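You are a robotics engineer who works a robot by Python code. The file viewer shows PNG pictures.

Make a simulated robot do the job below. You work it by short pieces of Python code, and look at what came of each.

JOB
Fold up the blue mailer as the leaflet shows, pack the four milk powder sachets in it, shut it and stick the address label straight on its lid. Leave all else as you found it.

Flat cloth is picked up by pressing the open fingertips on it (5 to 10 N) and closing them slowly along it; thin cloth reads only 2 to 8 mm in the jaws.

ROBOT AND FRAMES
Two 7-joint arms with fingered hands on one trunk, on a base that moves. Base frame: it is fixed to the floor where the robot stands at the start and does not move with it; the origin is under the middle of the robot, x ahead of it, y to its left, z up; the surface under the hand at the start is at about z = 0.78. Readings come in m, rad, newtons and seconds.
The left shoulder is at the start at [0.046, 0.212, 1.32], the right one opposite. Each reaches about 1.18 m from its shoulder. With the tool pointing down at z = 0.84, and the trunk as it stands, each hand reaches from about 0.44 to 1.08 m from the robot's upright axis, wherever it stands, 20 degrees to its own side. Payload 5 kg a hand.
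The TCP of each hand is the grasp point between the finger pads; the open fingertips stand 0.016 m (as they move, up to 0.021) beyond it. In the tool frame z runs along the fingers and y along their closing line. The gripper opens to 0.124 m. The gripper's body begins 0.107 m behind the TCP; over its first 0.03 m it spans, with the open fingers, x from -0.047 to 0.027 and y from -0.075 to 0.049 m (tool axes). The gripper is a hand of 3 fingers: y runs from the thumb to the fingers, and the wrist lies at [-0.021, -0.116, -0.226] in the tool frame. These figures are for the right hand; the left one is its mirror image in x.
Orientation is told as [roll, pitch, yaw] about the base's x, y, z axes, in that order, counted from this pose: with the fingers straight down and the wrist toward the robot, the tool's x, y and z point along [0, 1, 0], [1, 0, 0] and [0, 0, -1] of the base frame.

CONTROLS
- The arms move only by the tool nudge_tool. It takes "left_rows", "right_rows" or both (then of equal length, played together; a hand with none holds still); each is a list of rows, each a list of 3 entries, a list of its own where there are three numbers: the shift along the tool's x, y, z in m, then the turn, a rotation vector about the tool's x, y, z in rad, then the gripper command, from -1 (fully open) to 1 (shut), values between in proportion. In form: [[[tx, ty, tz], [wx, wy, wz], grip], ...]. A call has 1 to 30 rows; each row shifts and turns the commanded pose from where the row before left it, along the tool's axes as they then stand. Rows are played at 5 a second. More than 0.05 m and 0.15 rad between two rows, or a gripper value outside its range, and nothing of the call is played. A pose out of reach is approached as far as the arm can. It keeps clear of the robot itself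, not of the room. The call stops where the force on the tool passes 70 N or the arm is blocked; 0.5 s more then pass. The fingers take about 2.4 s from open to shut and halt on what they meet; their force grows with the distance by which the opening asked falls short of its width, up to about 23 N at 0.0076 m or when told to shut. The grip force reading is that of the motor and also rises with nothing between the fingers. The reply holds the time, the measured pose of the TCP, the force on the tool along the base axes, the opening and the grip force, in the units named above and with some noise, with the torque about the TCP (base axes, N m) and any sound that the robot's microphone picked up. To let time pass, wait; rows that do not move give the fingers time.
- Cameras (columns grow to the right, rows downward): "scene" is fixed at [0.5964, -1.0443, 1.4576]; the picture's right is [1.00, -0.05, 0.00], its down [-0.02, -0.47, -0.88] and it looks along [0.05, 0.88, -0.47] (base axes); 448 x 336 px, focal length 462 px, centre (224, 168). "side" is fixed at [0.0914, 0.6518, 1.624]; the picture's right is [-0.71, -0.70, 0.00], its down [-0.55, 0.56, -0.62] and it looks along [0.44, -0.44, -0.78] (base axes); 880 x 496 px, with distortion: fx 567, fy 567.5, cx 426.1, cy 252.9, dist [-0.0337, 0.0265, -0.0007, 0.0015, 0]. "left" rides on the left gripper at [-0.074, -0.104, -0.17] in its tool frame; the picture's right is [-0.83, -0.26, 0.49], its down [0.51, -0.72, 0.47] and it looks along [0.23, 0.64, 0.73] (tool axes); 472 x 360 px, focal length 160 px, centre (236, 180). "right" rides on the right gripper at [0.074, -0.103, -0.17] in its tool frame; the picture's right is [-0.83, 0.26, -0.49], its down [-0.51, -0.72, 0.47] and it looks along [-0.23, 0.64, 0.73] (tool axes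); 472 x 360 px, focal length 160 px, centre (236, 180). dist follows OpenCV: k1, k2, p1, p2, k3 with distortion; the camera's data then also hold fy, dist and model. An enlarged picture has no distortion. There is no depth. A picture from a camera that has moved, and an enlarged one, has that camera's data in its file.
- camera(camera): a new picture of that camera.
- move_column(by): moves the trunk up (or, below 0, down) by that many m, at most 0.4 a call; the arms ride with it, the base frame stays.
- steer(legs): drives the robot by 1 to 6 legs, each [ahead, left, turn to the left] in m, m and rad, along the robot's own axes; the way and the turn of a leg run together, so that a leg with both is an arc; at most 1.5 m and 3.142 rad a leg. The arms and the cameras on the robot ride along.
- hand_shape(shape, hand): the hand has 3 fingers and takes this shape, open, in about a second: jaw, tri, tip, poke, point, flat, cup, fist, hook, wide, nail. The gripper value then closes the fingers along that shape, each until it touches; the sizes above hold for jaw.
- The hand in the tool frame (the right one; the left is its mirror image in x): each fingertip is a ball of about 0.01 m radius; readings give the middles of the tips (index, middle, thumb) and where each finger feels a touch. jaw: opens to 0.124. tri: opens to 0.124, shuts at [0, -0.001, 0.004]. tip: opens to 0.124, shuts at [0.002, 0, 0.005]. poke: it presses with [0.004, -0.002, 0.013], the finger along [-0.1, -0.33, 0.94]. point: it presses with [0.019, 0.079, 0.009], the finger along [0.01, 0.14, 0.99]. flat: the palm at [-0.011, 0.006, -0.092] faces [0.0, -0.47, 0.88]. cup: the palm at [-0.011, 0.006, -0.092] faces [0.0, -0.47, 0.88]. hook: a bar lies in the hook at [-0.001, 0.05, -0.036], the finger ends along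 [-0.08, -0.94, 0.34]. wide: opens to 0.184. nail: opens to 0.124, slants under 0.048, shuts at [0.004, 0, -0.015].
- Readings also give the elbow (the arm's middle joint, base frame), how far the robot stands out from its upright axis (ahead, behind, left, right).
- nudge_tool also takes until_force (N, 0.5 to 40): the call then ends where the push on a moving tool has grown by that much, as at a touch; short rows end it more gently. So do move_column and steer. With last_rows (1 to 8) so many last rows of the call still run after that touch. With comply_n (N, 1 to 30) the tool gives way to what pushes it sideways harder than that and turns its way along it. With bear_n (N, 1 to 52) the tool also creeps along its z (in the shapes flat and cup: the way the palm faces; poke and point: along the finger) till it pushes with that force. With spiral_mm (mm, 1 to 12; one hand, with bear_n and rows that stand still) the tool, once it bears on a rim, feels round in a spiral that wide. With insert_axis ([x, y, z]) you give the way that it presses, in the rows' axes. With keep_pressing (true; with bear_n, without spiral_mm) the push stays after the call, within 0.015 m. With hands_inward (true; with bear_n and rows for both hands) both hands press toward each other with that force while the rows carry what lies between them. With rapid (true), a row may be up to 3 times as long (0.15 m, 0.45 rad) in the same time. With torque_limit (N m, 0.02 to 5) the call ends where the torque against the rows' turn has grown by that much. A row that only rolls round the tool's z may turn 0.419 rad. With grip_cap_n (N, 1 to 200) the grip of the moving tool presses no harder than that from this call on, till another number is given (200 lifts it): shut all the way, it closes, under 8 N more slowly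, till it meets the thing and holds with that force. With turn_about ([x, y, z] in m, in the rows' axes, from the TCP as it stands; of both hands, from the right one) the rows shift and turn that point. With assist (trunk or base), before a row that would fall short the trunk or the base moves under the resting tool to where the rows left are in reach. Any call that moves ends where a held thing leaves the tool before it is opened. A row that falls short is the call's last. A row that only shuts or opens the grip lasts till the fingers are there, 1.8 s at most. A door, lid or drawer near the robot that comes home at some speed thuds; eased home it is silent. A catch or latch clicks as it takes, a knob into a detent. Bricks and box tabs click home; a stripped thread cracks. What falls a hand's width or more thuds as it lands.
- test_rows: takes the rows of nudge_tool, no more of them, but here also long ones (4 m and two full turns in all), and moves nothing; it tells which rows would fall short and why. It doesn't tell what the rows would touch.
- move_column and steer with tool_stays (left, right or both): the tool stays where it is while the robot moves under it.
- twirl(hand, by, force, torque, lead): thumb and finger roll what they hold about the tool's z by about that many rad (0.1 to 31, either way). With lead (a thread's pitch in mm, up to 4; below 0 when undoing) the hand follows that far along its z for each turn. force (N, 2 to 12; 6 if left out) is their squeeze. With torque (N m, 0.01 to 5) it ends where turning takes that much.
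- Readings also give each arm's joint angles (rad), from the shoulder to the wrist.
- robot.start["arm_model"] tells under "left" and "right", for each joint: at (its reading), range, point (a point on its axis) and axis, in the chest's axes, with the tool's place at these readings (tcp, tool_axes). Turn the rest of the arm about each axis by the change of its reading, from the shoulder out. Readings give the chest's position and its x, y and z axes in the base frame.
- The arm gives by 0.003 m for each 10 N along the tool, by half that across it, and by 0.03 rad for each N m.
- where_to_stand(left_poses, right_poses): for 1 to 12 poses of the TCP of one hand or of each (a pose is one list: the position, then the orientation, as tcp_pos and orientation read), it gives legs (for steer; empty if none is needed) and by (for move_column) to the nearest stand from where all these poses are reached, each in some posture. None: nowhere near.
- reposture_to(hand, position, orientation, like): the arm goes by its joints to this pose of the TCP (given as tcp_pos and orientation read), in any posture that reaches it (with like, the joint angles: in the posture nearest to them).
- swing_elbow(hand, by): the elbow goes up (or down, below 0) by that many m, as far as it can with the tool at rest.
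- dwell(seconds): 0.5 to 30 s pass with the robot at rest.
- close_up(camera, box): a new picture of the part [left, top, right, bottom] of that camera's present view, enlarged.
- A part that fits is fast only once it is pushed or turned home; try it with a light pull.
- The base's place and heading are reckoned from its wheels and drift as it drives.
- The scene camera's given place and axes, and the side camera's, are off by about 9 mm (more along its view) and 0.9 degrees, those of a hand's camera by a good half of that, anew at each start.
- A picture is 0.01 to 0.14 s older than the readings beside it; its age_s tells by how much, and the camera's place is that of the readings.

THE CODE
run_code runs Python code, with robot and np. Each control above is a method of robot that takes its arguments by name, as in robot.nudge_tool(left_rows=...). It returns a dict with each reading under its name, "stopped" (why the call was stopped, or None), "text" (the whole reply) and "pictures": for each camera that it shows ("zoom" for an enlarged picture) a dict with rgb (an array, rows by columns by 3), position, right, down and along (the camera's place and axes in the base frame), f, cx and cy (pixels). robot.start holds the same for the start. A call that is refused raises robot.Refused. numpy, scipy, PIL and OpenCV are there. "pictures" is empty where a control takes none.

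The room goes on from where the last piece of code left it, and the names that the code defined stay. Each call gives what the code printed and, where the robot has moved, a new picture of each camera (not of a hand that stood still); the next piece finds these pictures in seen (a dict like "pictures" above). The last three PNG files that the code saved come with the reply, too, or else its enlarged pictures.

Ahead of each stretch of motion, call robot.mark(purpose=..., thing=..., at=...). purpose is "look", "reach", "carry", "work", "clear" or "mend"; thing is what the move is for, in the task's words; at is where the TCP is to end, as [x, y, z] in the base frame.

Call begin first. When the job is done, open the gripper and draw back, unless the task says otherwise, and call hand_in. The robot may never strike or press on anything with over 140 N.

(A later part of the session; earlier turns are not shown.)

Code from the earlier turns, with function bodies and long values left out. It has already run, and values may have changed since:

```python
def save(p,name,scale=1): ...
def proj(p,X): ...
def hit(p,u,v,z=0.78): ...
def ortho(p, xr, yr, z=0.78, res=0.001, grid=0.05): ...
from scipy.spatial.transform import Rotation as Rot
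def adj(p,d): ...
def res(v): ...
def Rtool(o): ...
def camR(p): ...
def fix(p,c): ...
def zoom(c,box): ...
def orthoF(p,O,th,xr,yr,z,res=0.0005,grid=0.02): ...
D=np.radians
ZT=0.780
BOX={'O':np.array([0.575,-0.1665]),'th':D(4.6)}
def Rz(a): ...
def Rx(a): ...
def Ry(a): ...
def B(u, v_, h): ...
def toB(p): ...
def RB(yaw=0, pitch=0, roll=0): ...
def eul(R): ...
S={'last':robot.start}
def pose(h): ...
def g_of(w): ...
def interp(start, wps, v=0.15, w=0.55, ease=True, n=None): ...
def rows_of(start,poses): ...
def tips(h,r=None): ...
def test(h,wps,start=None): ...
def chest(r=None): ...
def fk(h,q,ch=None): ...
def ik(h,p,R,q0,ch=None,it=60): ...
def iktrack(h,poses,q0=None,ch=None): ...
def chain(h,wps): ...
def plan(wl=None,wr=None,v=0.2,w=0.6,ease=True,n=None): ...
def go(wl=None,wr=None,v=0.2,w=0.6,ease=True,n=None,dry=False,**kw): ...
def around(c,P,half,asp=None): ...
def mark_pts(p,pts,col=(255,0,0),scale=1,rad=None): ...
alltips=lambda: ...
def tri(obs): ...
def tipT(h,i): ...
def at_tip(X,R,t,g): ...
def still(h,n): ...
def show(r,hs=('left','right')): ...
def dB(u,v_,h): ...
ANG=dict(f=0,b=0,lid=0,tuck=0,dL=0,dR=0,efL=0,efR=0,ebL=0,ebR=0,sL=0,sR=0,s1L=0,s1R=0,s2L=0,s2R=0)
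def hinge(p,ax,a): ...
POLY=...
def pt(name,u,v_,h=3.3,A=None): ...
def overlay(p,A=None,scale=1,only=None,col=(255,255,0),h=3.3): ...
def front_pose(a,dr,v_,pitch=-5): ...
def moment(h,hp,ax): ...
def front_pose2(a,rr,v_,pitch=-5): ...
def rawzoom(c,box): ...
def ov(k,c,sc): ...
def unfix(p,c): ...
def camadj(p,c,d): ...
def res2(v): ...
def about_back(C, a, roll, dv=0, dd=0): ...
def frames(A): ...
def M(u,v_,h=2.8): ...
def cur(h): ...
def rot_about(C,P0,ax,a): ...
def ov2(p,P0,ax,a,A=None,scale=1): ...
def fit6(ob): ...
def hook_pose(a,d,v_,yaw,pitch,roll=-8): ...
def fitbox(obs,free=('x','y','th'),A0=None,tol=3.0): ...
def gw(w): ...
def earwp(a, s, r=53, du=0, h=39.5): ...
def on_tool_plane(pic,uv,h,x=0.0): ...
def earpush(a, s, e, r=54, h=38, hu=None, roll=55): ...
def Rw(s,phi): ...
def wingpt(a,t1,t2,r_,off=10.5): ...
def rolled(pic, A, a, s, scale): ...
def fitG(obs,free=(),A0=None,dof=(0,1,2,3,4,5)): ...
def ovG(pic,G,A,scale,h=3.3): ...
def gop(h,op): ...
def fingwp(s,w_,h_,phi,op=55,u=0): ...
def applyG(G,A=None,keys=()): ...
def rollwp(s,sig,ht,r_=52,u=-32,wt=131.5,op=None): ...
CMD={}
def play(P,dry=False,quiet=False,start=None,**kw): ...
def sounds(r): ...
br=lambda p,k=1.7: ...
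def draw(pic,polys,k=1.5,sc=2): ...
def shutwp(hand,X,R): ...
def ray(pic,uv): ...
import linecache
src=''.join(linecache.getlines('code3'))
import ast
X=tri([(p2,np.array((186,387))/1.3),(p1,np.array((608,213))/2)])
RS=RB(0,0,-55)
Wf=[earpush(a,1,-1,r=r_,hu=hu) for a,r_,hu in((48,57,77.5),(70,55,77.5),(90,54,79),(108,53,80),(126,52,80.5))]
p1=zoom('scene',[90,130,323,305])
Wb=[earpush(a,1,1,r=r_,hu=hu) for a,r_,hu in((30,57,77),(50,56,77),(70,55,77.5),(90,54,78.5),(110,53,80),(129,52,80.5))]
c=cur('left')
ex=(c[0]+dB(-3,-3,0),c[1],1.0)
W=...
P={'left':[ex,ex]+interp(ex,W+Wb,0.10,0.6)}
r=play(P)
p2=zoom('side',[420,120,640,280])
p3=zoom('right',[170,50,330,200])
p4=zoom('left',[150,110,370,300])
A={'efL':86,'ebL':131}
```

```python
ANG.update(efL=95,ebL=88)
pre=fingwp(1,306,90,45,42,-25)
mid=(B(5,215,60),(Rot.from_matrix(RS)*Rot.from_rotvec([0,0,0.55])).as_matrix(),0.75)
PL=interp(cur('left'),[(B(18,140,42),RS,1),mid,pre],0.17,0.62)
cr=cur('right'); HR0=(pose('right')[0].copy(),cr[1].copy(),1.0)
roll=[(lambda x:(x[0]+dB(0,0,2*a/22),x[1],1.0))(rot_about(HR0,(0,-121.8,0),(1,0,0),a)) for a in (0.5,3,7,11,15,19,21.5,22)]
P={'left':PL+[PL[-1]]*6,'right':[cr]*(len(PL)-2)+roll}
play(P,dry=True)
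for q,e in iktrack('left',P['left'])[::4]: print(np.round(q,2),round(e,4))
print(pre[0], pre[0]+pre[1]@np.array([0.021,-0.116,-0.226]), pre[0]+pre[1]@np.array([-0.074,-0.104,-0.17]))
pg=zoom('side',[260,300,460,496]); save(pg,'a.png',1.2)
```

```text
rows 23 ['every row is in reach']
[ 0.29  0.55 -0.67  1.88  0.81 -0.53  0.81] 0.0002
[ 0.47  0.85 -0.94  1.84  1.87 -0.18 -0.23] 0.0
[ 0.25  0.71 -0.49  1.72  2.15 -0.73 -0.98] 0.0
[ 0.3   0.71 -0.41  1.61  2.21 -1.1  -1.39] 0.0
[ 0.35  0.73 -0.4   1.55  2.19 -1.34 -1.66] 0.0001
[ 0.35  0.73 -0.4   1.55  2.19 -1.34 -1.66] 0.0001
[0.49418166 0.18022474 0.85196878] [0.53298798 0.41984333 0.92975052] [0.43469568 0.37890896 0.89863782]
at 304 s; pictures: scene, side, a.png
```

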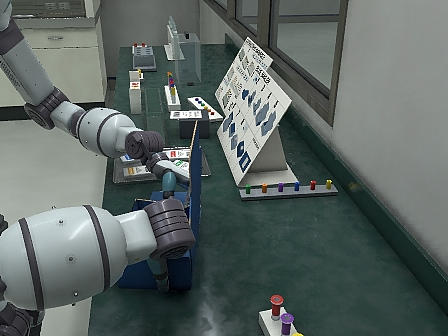

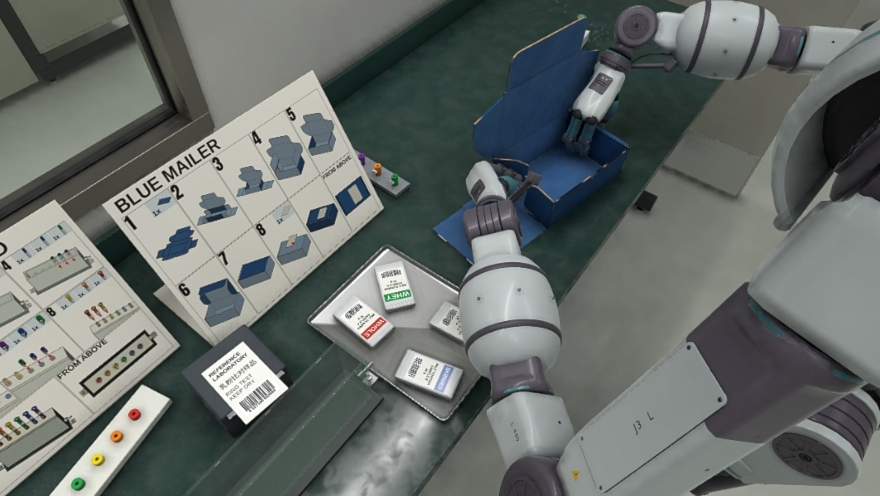

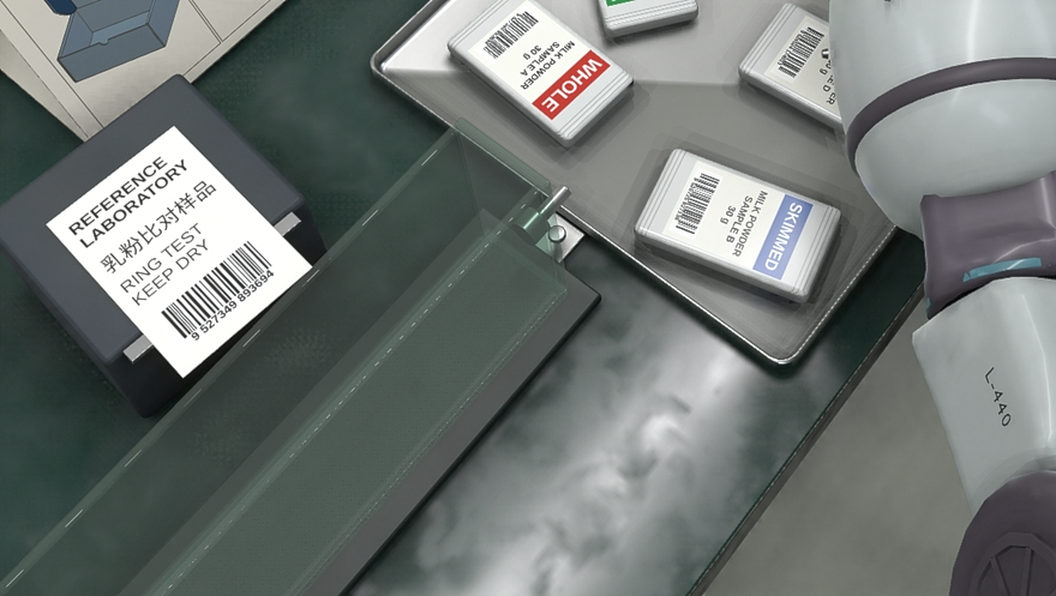

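```python
pg2=zoom('scene',[130,85,220,155]); save(np.clip(pg2['rgb'].astype(float)*1.3,0,255).astype(np.uint8),'b.png',2.4)
for uv in ((461,118),(551,186),(601,297),(568,190)):
    for z in (0.80,0.83,0.86,0.89):
        X=hit(pg,uv[0]/1.2,uv[1]/1.2,z); print(uv,z,X.round(3),(proj(pg2,X)*2.4).round())
```

```text
(461, 118) 0.8 [0.521 0.429 0.8  ] [611. 703.]
(461, 118) 0.83 [0.505 0.437 0.83 ] [556. 601.]
(461, 118) 0.86 [0.49  0.446 0.86 ] [500. 498.]
(461, 118) 0.89 [0.474 0.454 0.89 ] [444. 394.]
(551, 186) 0.8 [0.455 0.421 0.8  ] [388. 716.]
(551, 186) 0.83 [0.441 0.43  0.83 ] [339. 613.]
(551, 186) 0.86 [0.428 0.439 0.86 ] [291. 509.]
(551, 186) 0.89 [0.414 0.448 0.89 ] [241. 404.]
(601, 297) 0.8 [0.389 0.445 0.8  ] [176. 686.]
(601, 297) 0.83 [0.378 0.453 0.83 ] [135. 585.]
(601, 297) 0.86 [0.367 0.461 0.86 ] [ 93. 483.]
(601, 297) 0.89 [0.356 0.469 0.89 ] [ 51. 381.]
(568, 190) 0.8 [0.446 0.416 0.8  ] [359. 723.]
(568, 190) 0.83 [0.433 0.425 0.83 ] [311. 619.]
(568, 190) 0.86 [0.42  0.434 0.86 ] [263. 515.]
(568, 190) 0.89 [0.407 0.443 0.89 ] [215. 410.]
at 306 s; pictures: b.png
```

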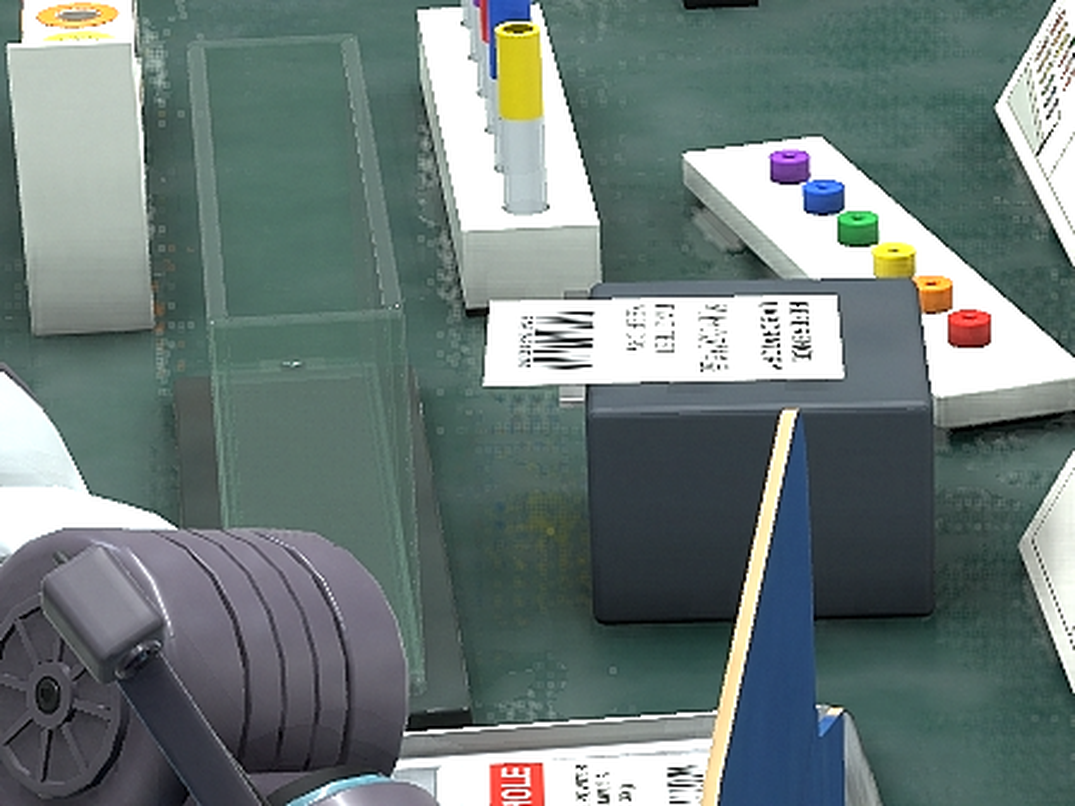

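```python
print(tri([(pg,np.array((461,118))/1.2),(pg2,np.array((402,307))/2.4)])[0].round(3), tri([(pg,np.array((551,186))/1.2),(pg2,np.array((212,320))/2.4)])[0].round(3), hit(pg2,193/2.4,42/2.4,0.915).round(3), hit(pg2,357/2.4,35/2.4,0.915).round(3))
print(S['last']['left_elbow'],S['last']['left_joint angles'])
```

```text
[0.461 0.461 0.915] [0.405 0.455 0.913] [0.373 0.725 0.915] [0.428 0.731 0.915]
[0.0913, 0.4305, 0.9446] [0.295, 0.524, -0.672, 1.868, 0.789, -0.543, 0.817]
at 306 s; pictures: none, as the robot has not moved
```

```python
OBS={'trough':([0.385,0.44,0.78],[0.468,0.74,0.917]),'disp':([0.49,0.50,0.78],[0.63,0.65,0.875]),'tray':([0.29,0.17,0.78],[0.63,0.44,0.80])}
def dbox(p,b): return np.linalg.norm(np.maximum(0,np.maximum(np.array(b[0])-p,p-np.array(b[1]))))
def armclear(h,poses,verbose=True):
    out={k:9 for k in OBS}; qs=iktrack(h,poses)
    for (q,e),(p,R,*_) in zip(qs,poses):
        pts=fk(h,q)[2]; el,wr=pts[3],pts[5]; sx=1 if h=='right' else -1
        S_=[(el+(wr-el)*t,0.075 if 0.3<t<0.85 else 0.062) for t in np.linspace(0,1,12)]+[(p+R@np.array([0.074*sx,-0.103,-0.175]),0.03),(p+R@np.array([-0.01*sx,-0.07,-0.17]),0.045)]
        for k,b in OBS.items(): out[k]=min(out[k],min(dbox(c,b)-r_ for c,r_ in S_))
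    if verbose: print({k:round(v*1000) for k,v in out.items()},'elbow',pts[3].round(2),'wrist',pts[5].round(2),'q',np.round(q,2),'err',round(max(e for _,e in qs),4))
    return out
def fingwp(s,w_,h_,phi,op=55,u=0,dyaw=0):
    R=RB(-90*s+dyaw,-phi,0); t=np.array([3.3*s,9.5+op/2,5])/1000
    return (B(u,s*w_,h_)-R@t,R,gop('right' if s<0 else 'left',op))
for phi,w_,h_,dy in ((45,306,90,0),(30,304,100,0),(30,304,110,10),(25,304,110,0),(25,304,115,10)):
    pre=fingwp(1,w_,h_,phi,42,-25,dy)
    print(phi,w_,h_,dy,end=' '); armclear('left',interp(cur('left'),[(B(18,140,42),RS,1),(B(5,215,70),mid[1],0.75),pre],0.17,0.62))
```

```text
45 306 90 0 {'trough': -51, 'disp': 24, 'tray': 48} elbow [0.11 0.52 1.01] wrist [0.53 0.42 0.93] q [ 0.35  0.73 -0.41  1.55  2.19 -1.34 -1.66] err 0.0002
30 304 100 0 {'trough': -13, 'disp': 75, 'tray': 54} elbow [0.13 0.56 1.06] wrist [0.53 0.39 1.01] q [ 0.43  0.86 -0.53  1.73  2.02 -1.19 -1.47] err 0.0002
30 304 110 10 {'trough': -5, 'disp': 93, 'tray': 55} elbow [0.09 0.58 1.07] wrist [0.49 0.4  1.02] q [ 0.33  0.92 -0.48  1.84  2.   -0.99 -1.38] err 0.0002
25 304 110 0 {'trough': -6, 'disp': 88, 'tray': 56} elbow [0.13 0.58 1.07] wrist [0.53 0.38 1.04] q [ 0.48  0.9  -0.57  1.79  1.96 -1.16 -1.38] err 0.0002
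25 304 115 10 {'trough': -1, 'disp': 100, 'tray': 55} elbow [0.1  0.6  1.09] wrist [0.49 0.38 1.04] q [ 0.39  0.97 -0.54  1.89  1.93 -0.96 -1.27] err 0.0002
at 306 s; pictures: none, as the robot has not moved
```

```python
BOX0=dict(O=BOX['O'].copy(),th=BOX['th'])
cl=cur('left'); cr=cur('right'); pr=pose('right')[0].copy(); w1=(B(18,135,44),RS,1)
sh=np.array([0.0,-0.09,0]); piv=pr[:2]; dy=D(3.0)
BOX['O']=piv+Rz(dy)[:2,:2]@(BOX0['O']-piv)+sh[:2]; BOX['th']=BOX0['th']+dy; print(BOX)
HR0=(pr+sh+np.array([0,0,0.0005]),cr[1].copy(),1.0)
roll=[(lambda x:(x[0]+dB(0,0,2*a/23),x[1],1.0))(rot_about(HR0,(0,-121.8,0),(1,0,0),a)) for a in (0.7,3,7,11.5,16,20,22.3,23)]
PR=[cr]+[(pr+np.array([0,0,0.0005]),cr[1],1.0)]+interp((pr+np.array([0,0,0.0005]),cr[1],1.0),[HR0],n=9)+roll
pre=fingwp(1,305,100,33,42,-20)
PL=interp(cl,[w1,pre],n=15); PL+=[PL[-1]]*(len(PR)-len(PL))
armclear('left',PL); P={'left':PL,'right':PR}; play(P,dry=True)
print([toB(x[0]).round() for x in PL[::3]])
```

```text
{'O': array([ 0.49173895, -0.2428887 ]), 'th': np.float64(-0.02157611013521682)}
{'trough': 20, 'disp': 120, 'tray': 60} elbow [0.14 0.55 1.05] wrist [0.5  0.31 0.99] q [ 0.47  0.84 -0.69  1.83  2.01 -0.96 -1.41] err 0.0001
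rows 19 ['every row is in reach']
[array([ 35., 203.,  39.]), array([ 17., 257.,  54.]), array([  1., 295.,  68.]), array([-12., 320.,  79.]), array([-21., 332.,  86.]), array([-23., 333.,  88.]), array([-23., 333.,  88.])]
at 308 s; pictures: scene, side
```

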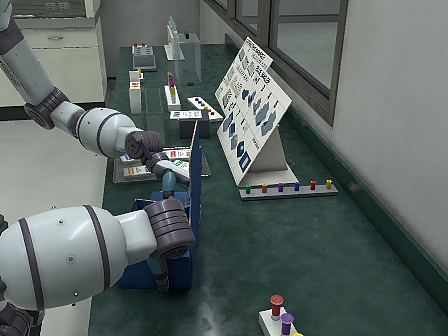

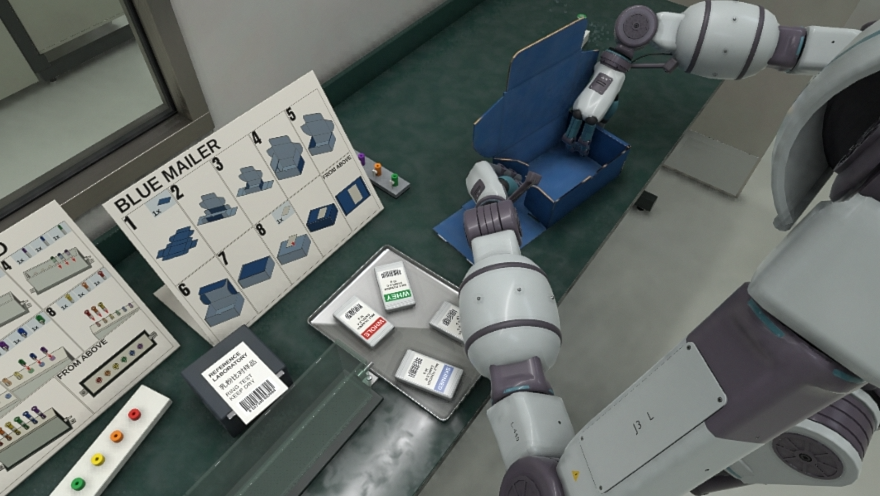

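```python
robot.mark(purpose="reach", thing="the mailer's left side flap, from below", at=pre[0].tolist())
r=play(P,start={'left':cl,'right':cr}); sounds(r); print(r['left_elbow'])
G=hinge((0,-121.8,0),(1,0,0),20)
p1=zoom('scene',[90,120,323,335]); p2=zoom('side',[440,0,700,260]); p4=zoom('left',[150,110,400,330])
save(ovG(p1,G,{},2),'a.png'); save(ovG(p2,G,{},1.3),'b.png'); save(ovG(p4,G,{},2),'c.png')
```

```text
t 314.5 stopped: None
  left box [-22.8 334.1  88.9] ori [ -0.2 -32.9 -91.1] F(box) [ 0.5 -0.1 -0.3] w 0.0413 gf 0.0 idx [-30.6 305.3 101.3] thumb [-23.  359.2  68.7]
  right box [  20.1 -126.3   20.2] ori [ -0.3 -25.   90.1] F(box) [ 0.8 -0.5  5. ] w 0.0082 gf 22.7 idx [  12.4 -111.8   21.2] thumb [  19.7 -134.6   14.5]
    touch [[12.3, -119.2, 20.2], [35.5, -119.7, 20.1], [18.2, -127.8, 12.7]]
[0.1349, 0.5482, 1.0451]
at 314 s; pictures: scene, right, left, side, a.png, b.png, c.png
```

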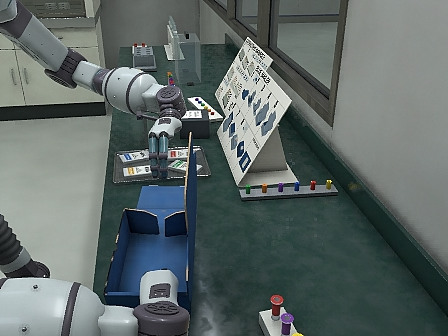

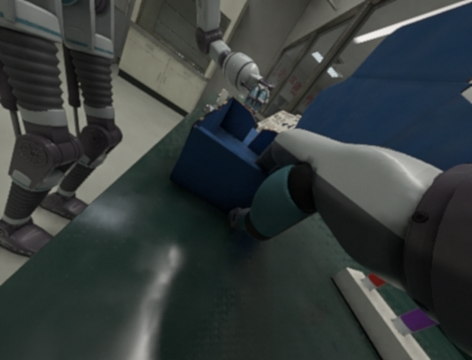

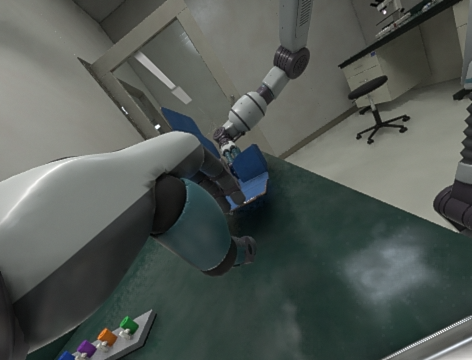

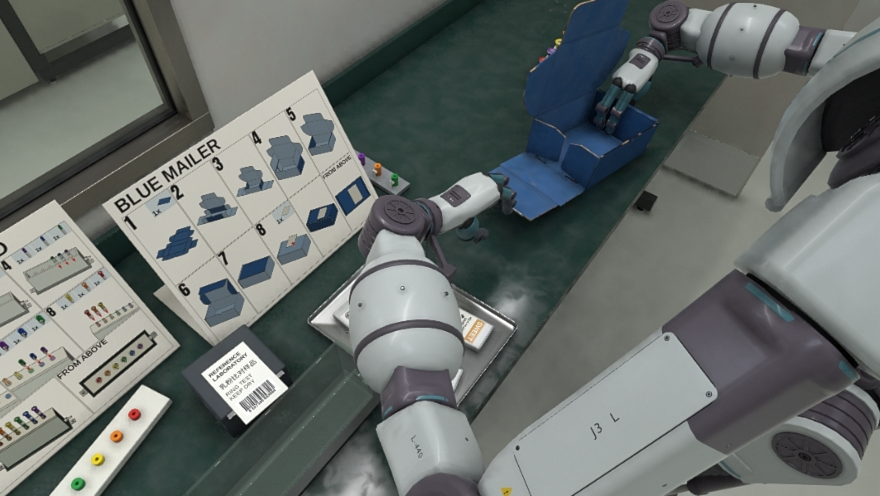

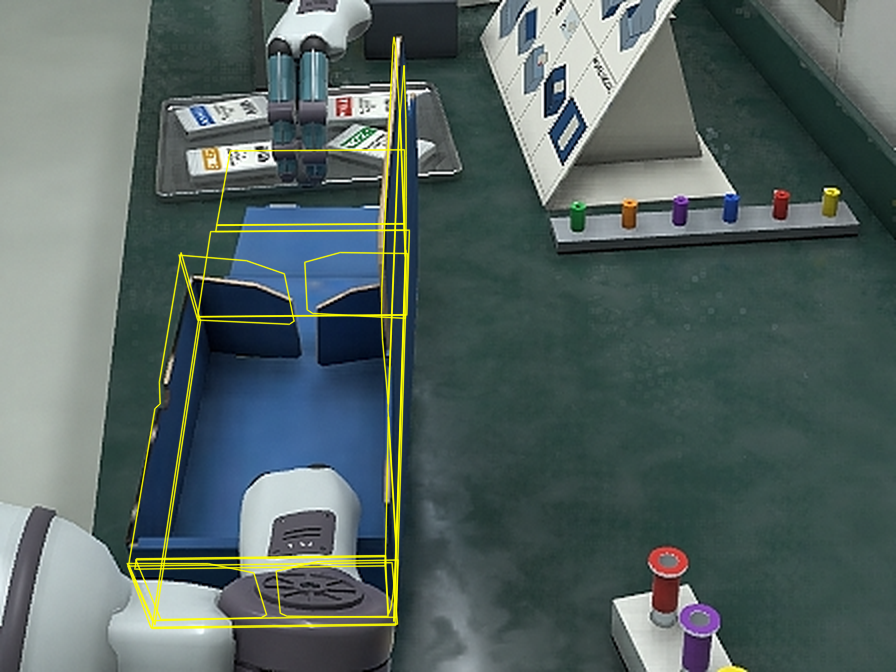

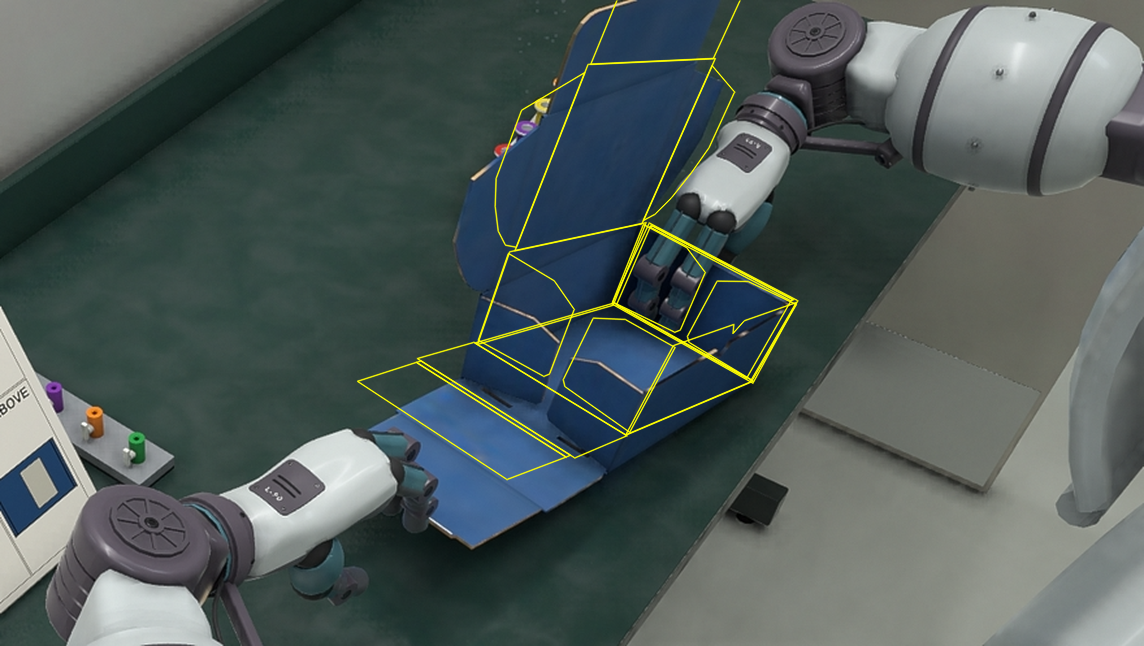

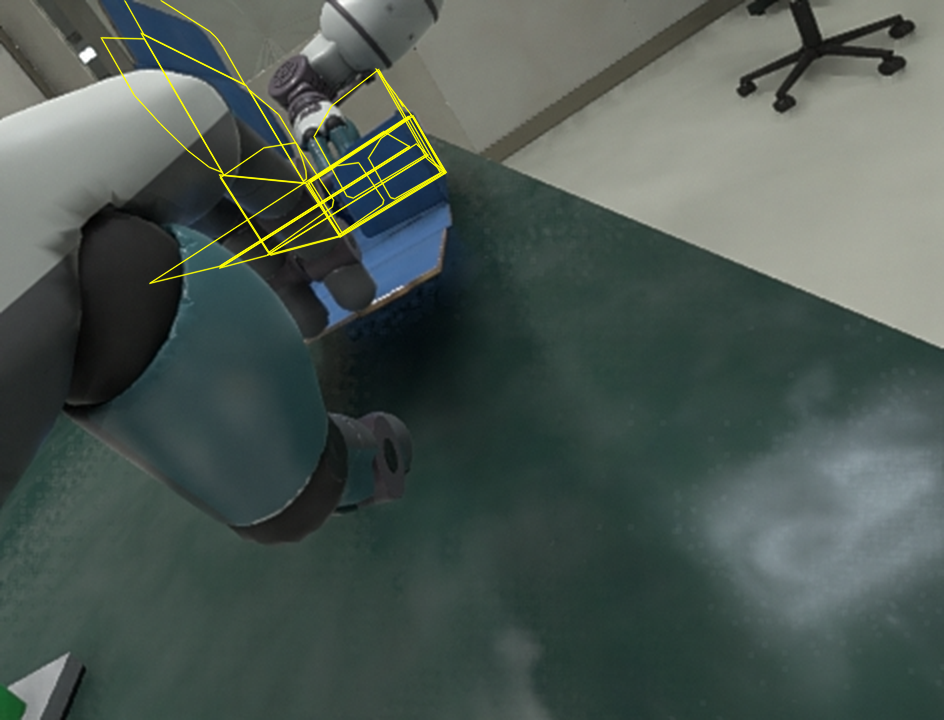

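```python
import inspect
p1=zoom('scene',[90,120,323,335]); p2=zoom('side',[440,0,700,260]); p3=zoom('scene',[0,60,448,336])
save(p1,'a.png',2); save(p2,'b.png',1.3); 
pl=robot.camera(camera='left')['pictures']['left']; save(pl,'c.png',2)
print(p1['rgb'].shape,p2['rgb'].shape)
for k in POLY: print(k, np.round(np.array(POLY[k]),1).tolist())
```

```text
(336, 448, 3) (497, 880, 3)
floor [[-76.4, -120.6], [-76.4, 120.6], [76.4, 120.6], [76.4, -120.6]]
f [[-76.4, -117.6], [-156.8, -117.6], [-156.8, -10.0], [-146.7, 0.0], [-156.8, 10.0], [-156.8, 117.6], [-76.4, 117.6]]
b [[76.4, -117.6], [157.8, -117.6], [157.8, 117.6], [76.4, 117.6]]
lid [[157.8, -109.5], [306.5, -109.5], [306.5, 109.5], [157.8, 109.5]]
tuck [[306.5, -105.5], [363.8, -105.5], [376.9, -99.5], [381.9, -87.4], [381.9, 87.4], [376.9, 99.5], [363.8, 105.5], [306.5, 105.5]]
efL [[-79.4, 117.6], [-79.4, 185.9], [-83.4, 189.9], [-139.7, 189.9], [-152.8, 164.8], [-155.8, 117.6]]
ebL [[79.4, 117.6], [79.4, 185.9], [83.4, 189.9], [139.7, 189.9], [152.8, 164.8], [155.8, 117.6]]
dL [[160.8, 109.5], [164.8, 128.6], [178.9, 148.7], [201.0, 167.8], [224.1, 181.9], [275.4, 181.9], [300.5, 109.5]]
sL [[-77.4, 120.6], [-77.4, 202.5], [77.4, 202.5], [77.4, 120.6]]
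s1L [[-73.4, 202.5], [-73.4, 209.0], [73.4, 209.0], [73.4, 202.5]]
s2L [[-73.4, 209.0], [-71.4, 288.4], [71.4, 288.4], [73.4, 209.0]]
efR [[-79.4, -117.6], [-79.4, -185.9], [-83.4, -189.9], [-139.7, -189.9], [-152.8, -164.8], [-155.8, -117.6]]
ebR [[79.4, -117.6], [79.4, -185.9], [83.4, -189.9], [139.7, -189.9], [152.8, -164.8], [155.8, -117.6]]
dR [[160.8, -109.5], [164.8, -128.6], [178.9, -148.7], [201.0, -167.8], [224.1, -181.9], [275.4, -181.9], [300.5, -109.5]]
sR [[-77.4, -120.6], [-77.4, -202.5], [77.4, -202.5], [77.4, -120.6]]
s1R [[-73.4, -202.5], [-73.4, -209.0], [73.4, -209.0], [73.4, -202.5]]
s2R [[-73.4, -209.0], [-71.4, -288.4], [71.4, -288.4], [73.4, -209.0]]
at 314 s; pictures: a.png, b.png, c.png
```

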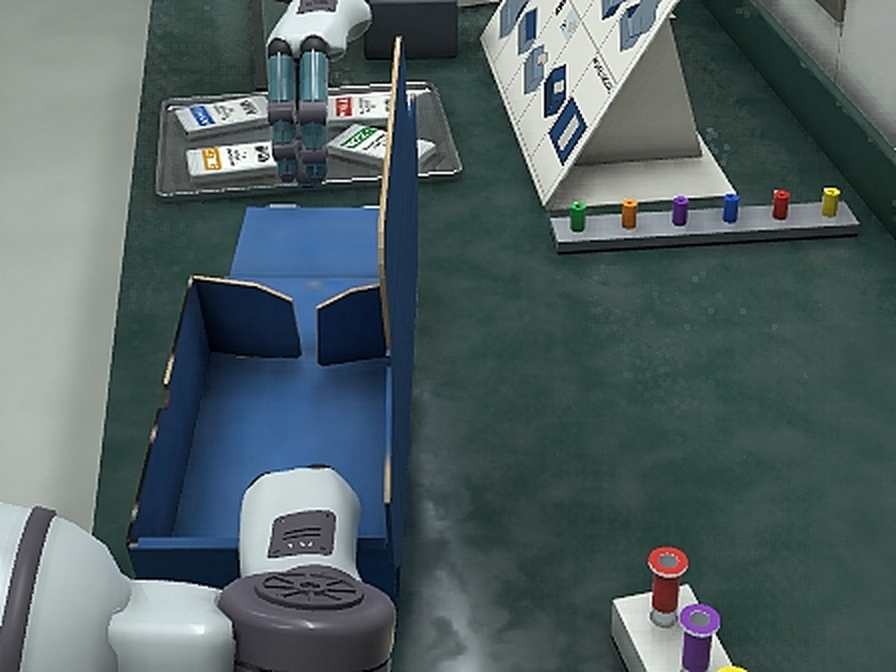

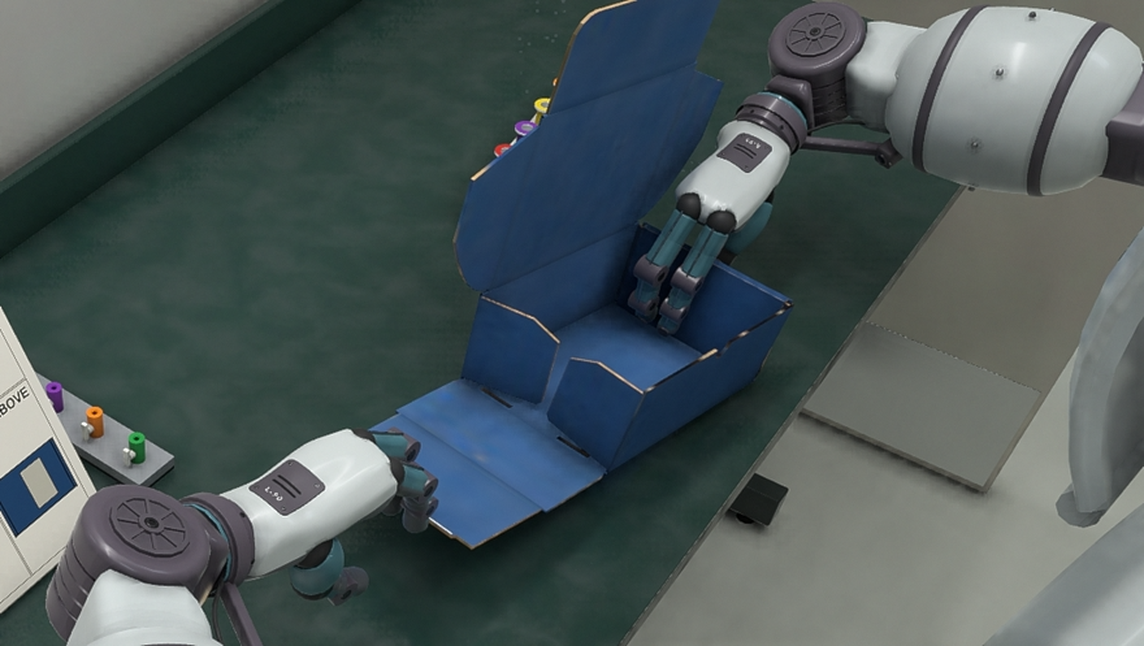

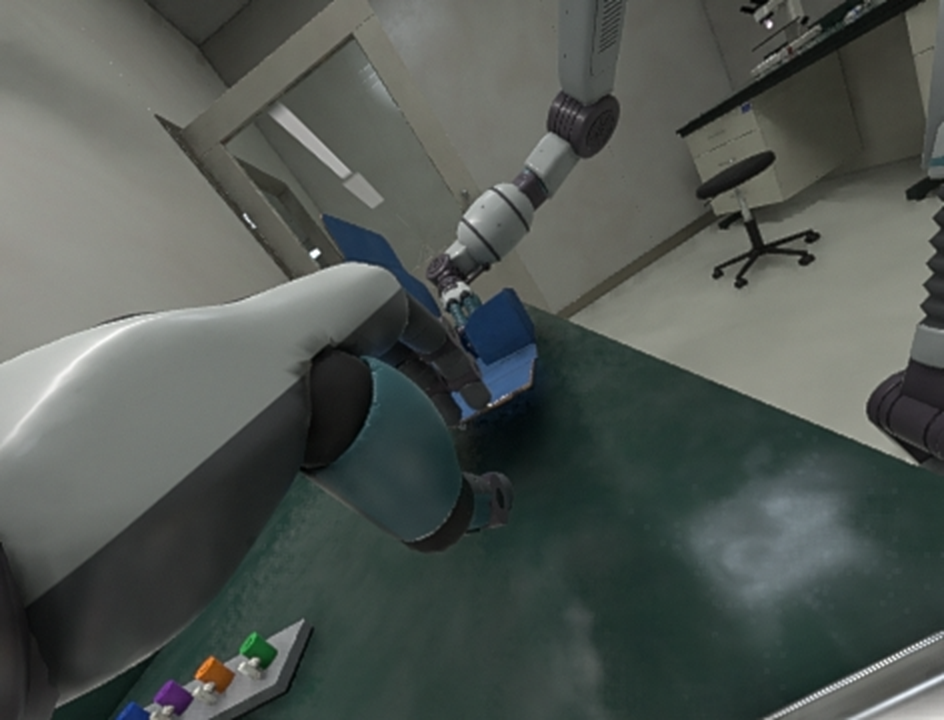

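```python
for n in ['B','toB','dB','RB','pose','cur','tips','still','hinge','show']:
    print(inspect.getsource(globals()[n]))
obs=[(p2,1.3,'s2L',M(-71,287),(472,548)),(p2,1.3,'floor',M(40,114),(496,397)),(p2,1.3,'dL',M(274,181),(472,179)),(p2,1.3,'efL',M(-139,189),(575,359)),
(p2,1.3,'f',M(-156,117),(644,393)),(p2,1.3,'b',M(157,117),(482,296)),(p2,1.3,'f',M(-156,-117),(791,304)),(p2,1.3,'sL',M(-77,201.5),(543,512)),(p2,1.3,'sL',M(-77,120),(606,474)),
(p1,2,'s2L',M(-71,287),(246,208)),(p1,2,'f',M(-156,117),(194,277)),(p1,2,'efL',M(-139,189),(292,297)),(p1,2,'ebL',M(139,189),(319,312)),(p1,2,'f',M(-156,-117),(131,541))]
G,A=fitG(obs,free=('sL','s1L','efL','ebL','f','lid'))
save(ovG(p1,G,A,2),'a.png'); save(ovG(p2,G,A,1.3),'b.png')
T=frames(A)
for nm,X in [('s2L',M(-71,287)),('s2L',M(71,287)),('s2L',M(-25,287)),('floor',M(-76,-120,0)),('floor',M(76,-120,0)),('floor',M(0,120,0))]:
    print(nm,(G@T[nm]@np.r_[X,1])[:3].round(1))
r=S['last']; show(r); print(tips('left'))
```

```text
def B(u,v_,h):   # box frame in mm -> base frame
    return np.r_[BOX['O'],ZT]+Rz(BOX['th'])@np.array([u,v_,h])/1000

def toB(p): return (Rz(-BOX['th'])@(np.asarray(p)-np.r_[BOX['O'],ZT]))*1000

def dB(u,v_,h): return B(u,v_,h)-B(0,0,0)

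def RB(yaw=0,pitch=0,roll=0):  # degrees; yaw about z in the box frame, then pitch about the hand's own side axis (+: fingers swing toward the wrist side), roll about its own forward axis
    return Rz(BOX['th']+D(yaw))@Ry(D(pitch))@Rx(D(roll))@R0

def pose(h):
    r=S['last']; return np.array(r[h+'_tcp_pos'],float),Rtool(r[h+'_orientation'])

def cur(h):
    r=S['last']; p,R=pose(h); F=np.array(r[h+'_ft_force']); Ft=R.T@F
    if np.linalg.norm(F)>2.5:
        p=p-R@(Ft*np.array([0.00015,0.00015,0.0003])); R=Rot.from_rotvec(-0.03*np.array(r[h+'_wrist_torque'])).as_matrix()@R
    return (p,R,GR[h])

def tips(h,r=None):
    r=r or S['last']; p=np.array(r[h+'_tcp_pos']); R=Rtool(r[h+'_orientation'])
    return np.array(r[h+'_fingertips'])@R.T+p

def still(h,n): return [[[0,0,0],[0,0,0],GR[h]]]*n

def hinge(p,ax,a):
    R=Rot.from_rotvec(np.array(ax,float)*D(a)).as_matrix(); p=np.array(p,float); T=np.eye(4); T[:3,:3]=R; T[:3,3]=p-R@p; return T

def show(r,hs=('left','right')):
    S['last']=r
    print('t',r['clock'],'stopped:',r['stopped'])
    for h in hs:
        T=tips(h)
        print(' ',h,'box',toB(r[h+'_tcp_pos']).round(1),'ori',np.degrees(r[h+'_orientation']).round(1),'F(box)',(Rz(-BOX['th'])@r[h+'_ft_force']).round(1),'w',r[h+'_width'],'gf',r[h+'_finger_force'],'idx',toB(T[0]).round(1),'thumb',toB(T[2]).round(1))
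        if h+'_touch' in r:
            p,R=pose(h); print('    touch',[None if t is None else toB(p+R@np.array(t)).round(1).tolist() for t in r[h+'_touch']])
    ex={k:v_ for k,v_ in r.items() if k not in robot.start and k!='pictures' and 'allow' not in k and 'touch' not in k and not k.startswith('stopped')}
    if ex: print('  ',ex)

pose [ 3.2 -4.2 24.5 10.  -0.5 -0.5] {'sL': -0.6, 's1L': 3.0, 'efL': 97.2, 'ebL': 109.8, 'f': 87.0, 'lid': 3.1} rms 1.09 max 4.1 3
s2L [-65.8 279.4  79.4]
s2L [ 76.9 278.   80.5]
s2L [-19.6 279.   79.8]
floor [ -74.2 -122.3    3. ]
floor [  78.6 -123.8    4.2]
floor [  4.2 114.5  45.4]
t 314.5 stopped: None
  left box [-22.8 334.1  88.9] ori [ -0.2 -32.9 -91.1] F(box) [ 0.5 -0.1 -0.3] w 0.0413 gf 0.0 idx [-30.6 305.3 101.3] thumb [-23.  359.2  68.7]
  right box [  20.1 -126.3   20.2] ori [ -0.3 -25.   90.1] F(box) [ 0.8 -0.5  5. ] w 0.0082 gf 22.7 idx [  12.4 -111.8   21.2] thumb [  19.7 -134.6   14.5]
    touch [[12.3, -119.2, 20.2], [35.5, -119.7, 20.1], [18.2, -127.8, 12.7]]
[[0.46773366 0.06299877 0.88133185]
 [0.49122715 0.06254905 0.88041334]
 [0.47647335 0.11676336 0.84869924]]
at 314 s; pictures: a.png, b.png
```

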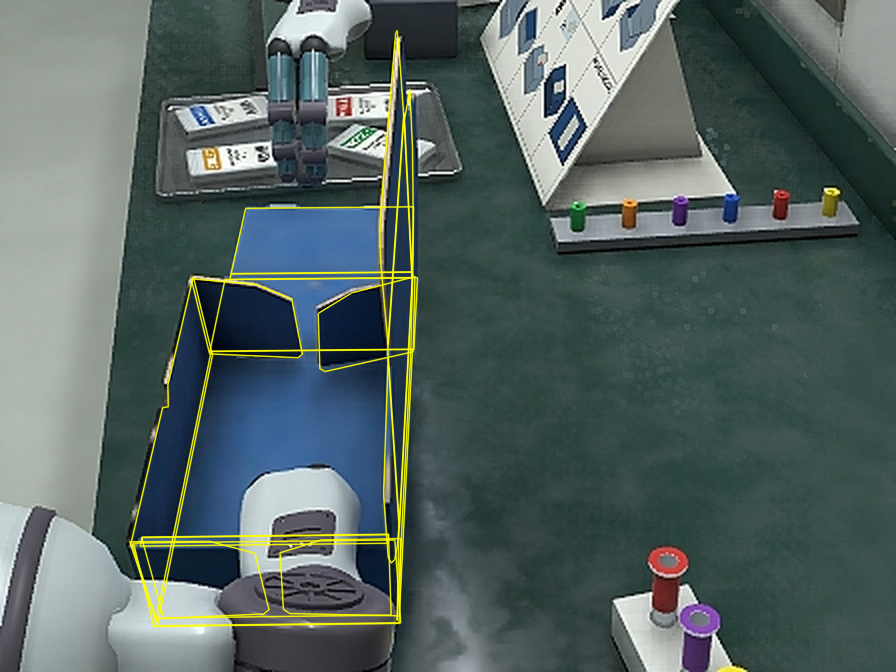

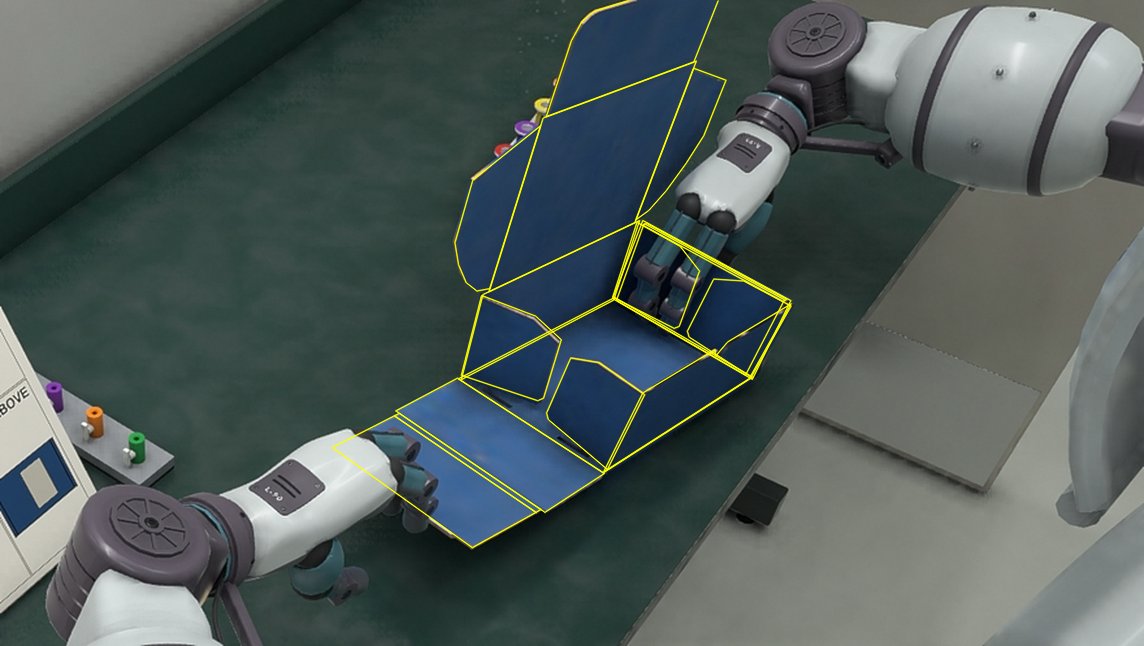

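```python
U=-20
w1=[fingwp(1,303,80,40,38,U),fingwp(1,294,60,45,36,U),fingwp(1,281,63,45,36,U)]
w2=[fingwp(1,262,79,45,38,U),fingwp(1,*wingpt(25,15,22,67),45,42,U)]
w3=[fingwp(1,*wingpt(45,15,21,65),45,42,U),fingwp(1,*wingpt(68,16,21,62),41,42,U),fingwp(1,*wingpt(88,19,22,58),37,42,U),fingwp(1,*wingpt(90,30,28,54),34,42,U)]
w4=[fingwp(1,*wingpt(90,40,35,53),27,52,U),rollwp(1,92,69,u=U),rollwp(1,110,59,u=U),rollwp(1,125,50,u=U),rollwp(1,138,45,u=U,wt=133),rollwp(1,155,37,u=U),rollwp(1,168,33,u=U),rollwp(1,180,31.5,u=U,wt=131)]
for w in (w1,w2,w3,w4):
    armclear('left',w)
    for p,R,g in w: print('  ',toB(p).round(1),round(g,2),'thumb',toB(p+R@np.array([0,-(9.5+(1-g)*31)/1000,0.003])).round(0))
go(wl=w1+w2+w3,dry=True)
go(wl=w1+w2+w3+w4,dry=True,n=30)
print(S['last']['left_joint angles'])
print([j['range'] for j in robot.start['arm_model']['left']['joints']] if 'joints' in robot.start['arm_model']['left'] else robot.start['arm_model']['left'].keys())
```

```text
{'trough': -11, 'disp': 92, 'tray': 40} elbow [0.12 0.5  0.99] wrist [0.5 0.3 0.9] q [ 0.37  0.69 -0.61  1.66  2.17 -1.05 -1.66] err 0.0002
   [-23.3 328.   65.5] 0.39 thumb [-23. 348.  45.]
   [-23.3 317.   44.1] 0.42 thumb [-23. 334.  23.]
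   [-23.3 304.   47.1] 0.42 thumb [-23. 321.  26.]
{'trough': 11, 'disp': 119, 'tray': 58} elbow [0.13 0.49 0.99] wrist [0.5  0.26 0.93] q [ 0.4   0.68 -0.65  1.74  2.12 -0.98 -1.56] err 0.0001
   [-23.3 285.7  62.4] 0.39 thumb [-23. 304.  40.]
   [-23.3 265.6  76.6] 0.32 thumb [-23. 285.  53.]
{'trough': 49, 'disp': 164, 'tray': 96} elbow [0.23 0.43 0.99] wrist [0.5  0.08 1.02] q [ 0.66  0.54 -0.95  1.86  1.63 -0.76 -1.01] err 0.0001
   [-23.3 227.4 109.7] 0.32 thumb [-23. 247.  86.]
   [-23.3 172.4 130.4] 0.32 thumb [-23. 193. 108.]
   [-23.3 120.6 127. ] 0.32 thumb [-23. 143. 106.]
   [-23.3 105.2 113.7] 0.32 thumb [-23. 129.  94.]
{'trough': 81, 'disp': 201, 'tray': 138} elbow [0.3  0.39 1.02] wrist [ 0.49 -0.01  1.04] q [ 0.86  0.45 -1.19  1.83  1.06 -1.08 -0.47] err 0.0002
   [-23.3 101.8 100.7] 0.16 thumb [-23. 132.  82.]
   [-23.3  99.3  87.3] 0.12 thumb [-23. 132.  71.]
   [-23.3  98.5  73.8] 0.15 thumb [-23. 132.  61.]
   [-23.3  99.9  62.4] 0.22 thumb [-23. 132.  52.]
   [-23.3 103.2  54.5] 0.31 thumb [-23. 133.  47.]
   [-23.3 107.6  44.5] 0.52 thumb [-23. 132.  39.]
   [-23.3 112.6  39.2] 0.69 thumb [-23. 132.  35.]
   [-23.3 117.3  36.5] 0.86 thumb [-23. 131.  33.]
rows 10 ['every row is in reach']
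rows 30 ['every row is in reach']
[0.454, 0.833, -0.663, 1.834, 1.995, -0.977, -1.393]
dict_keys(['at', 'range', 'point', 'axis', 'slides', 'tcp', 'tool_axes'])
at 314 s; pictures: scene, side
```

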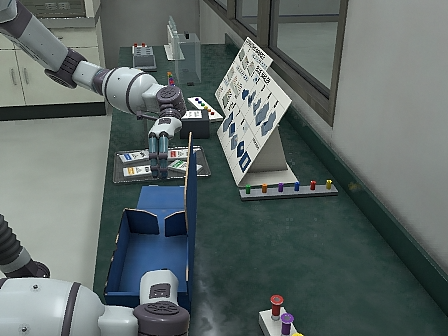

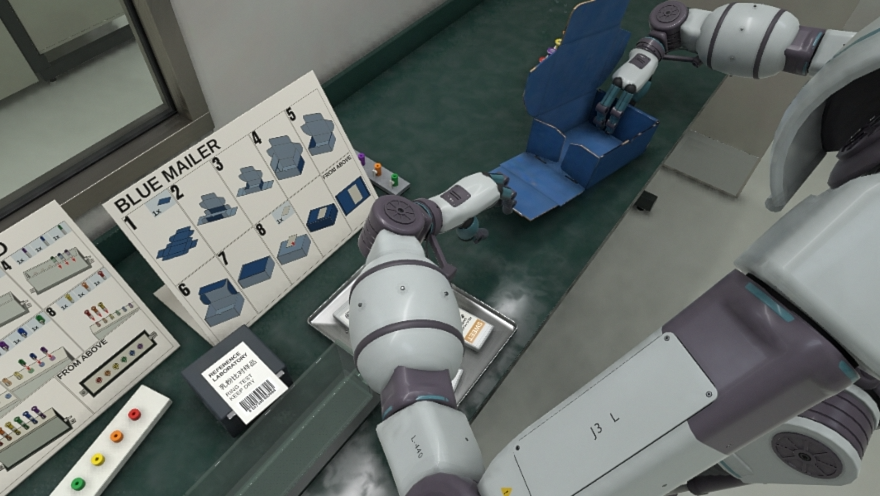

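```python
print(S['last']['left_elbow'])
armclear('left',[cur('left')])
for w_,h_,ph in [(290,100,40),(277,100,45),(272,112,45),(262,112,45),(282,85,45),(270,90,45),(255,95,45)]:
    print(w_,h_,ph,end=' '); armclear('left',[fingwp(1,w_,h_,ph,42,U)])
P0=np.array([-121.8,0]); E=np.array([279,78.])-P0
for d in (4,6,8,10):
    c,s_=np.cos(D(d)),np.sin(D(d)); print(d,(P0+np.array([c*E[0]-s_*E[1],s_*E[0]+c*E[1]])).round(1))
for a in (27,29,31):
    X=rot_about(HR0,(0,-121.8,0),(1,0,0),a); print(a,toB(X[0]).round(1), 'wrist',toB(X[0]+X[1]@np.array([-0.021,-0.116,-0.226])).round(0), 'thumb',toB(X[0]+X[1]@np.array([0,-0.010,0.002])).round(1))
    go(wr=[X],dry=True)
```

```text
[0.1349, 0.5482, 1.0451]
{'trough': 32, 'disp': 127, 'tray': 129} elbow [0.13 0.55 1.04] wrist [0.5  0.31 1.  ] q [ 0.46  0.83 -0.66  1.83  1.99 -0.98 -1.39] err 0.0
290 100 40 {'trough': 12, 'disp': 115, 'tray': 98} elbow [0.12 0.53 1.02] wrist [0.5  0.31 0.96] q [ 0.41  0.77 -0.63  1.77  2.1  -1.   -1.51] err 0.0
277 100 45 {'trough': 6, 'disp': 112, 'tray': 77} elbow [0.12 0.51 1.01] wrist [0.5  0.3  0.94] q [ 0.39  0.72 -0.61  1.73  2.17 -1.03 -1.59] err 0.0001
272 112 45 {'trough': 13, 'disp': 120, 'tray': 87} elbow [0.12 0.52 1.01] wrist [0.5  0.3  0.95] q [ 0.39  0.73 -0.61  1.76  2.16 -1.01 -1.56] err 0.0001
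262 112 45 {'trough': 18, 'disp': 126, 'tray': 86} elbow [0.12 0.51 1.  ] wrist [0.5  0.29 0.95] q [ 0.4   0.72 -0.62  1.76  2.14 -1.   -1.55] err 0.0
282 85 45 {'trough': -1, 'disp': 104, 'tray': 63} elbow [0.12 0.51 1.  ] wrist [0.5  0.31 0.92] q [ 0.38  0.72 -0.61  1.7   2.17 -1.04 -1.62] err 0.0002
270 90 45 {'trough': 7, 'disp': 115, 'tray': 68} elbow [0.12 0.51 1.  ] wrist [0.5  0.29 0.93] q [ 0.39  0.71 -0.62  1.72  2.16 -1.02 -1.6 ] err 0.0001
255 95 45 {'trough': 18, 'disp': 125, 'tray': 71} elbow [0.12 0.5  1.  ] wrist [0.5  0.28 0.93] q [ 0.39  0.69 -0.63  1.73  2.13 -1.   -1.57] err 0.0001
4 [272.6 105.8]
6 [268.7 119.5]
8 [264.2 133. ]
10 [259.4 146.4]
27 [  21.4 -126.7   18.7] wrist [  45. -338.  160.] thumb [  21.6 -134.5   12.1]
rows 3 ['every row is in reach']
29 [  21.4 -127.4   18.5] wrist [  45. -343.  152.] thumb [  21.6 -134.9   11.6]
rows 3 ['every row is in reach']
31 [  21.4 -128.    18.3] wrist [  45. -348.  144.] thumb [  21.6 -135.3   11.2]
rows 4 ['every row is in reach']
at 314 s; pictures: scene, side
```

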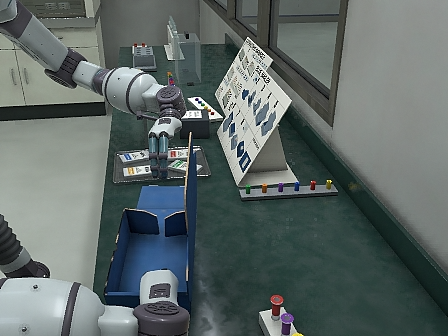

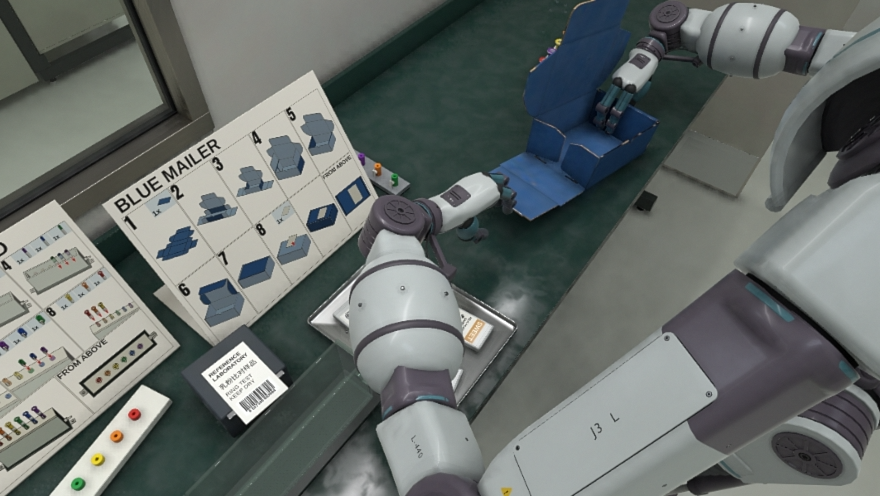

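```python
X=rot_about(HR0,(0,-121.8,0),(1,0,0),31); X=(X[0]+np.array([0,0,0.0008]),X[1],1.0)
wl=[fingwp(1,289,110,40,42,U)]
robot.mark(purpose='work',thing='left wing of the blue mailer',at=wl[-1][0].tolist())
P={'right':interp(CMD['right'],[X],n=6),'left':interp(CMD['left'],wl,n=6)}
r=play(P,start={h:CMD[h] for h in P})
p1=zoom('scene',[90,120,323,335]); p2=zoom('side',[440,0,700,260])
save(p1,'a.png',2); save(p2,'b.png',1.3)
```

```text
t 316.2 stopped: None
  right box [  21.1 -130.    19. ] ori [ -0.7 -33.1  90.2] F(box) [ 0.6 -3.8 11.3] w 0.009 gf 22.8 idx [  13.9 -115.5   22.9] thumb [  20.7 -137.4   12.2]
    touch [[13.1, -121.9, 20.8], [36.3, -123.6, 20.8], [19.4, -132.1, 9.9]]
  left box [-23.7 316.7  94.8] ori [ -0.4 -39.9 -91. ] F(box) [ 0.1 -0.1 -0.5] w 0.0413 gf 0.0 idx [-31.5 289.6 110.7] thumb [-24.  339.2  71.7]
at 316 s; pictures: scene, right, left, side, a.png, b.png
```

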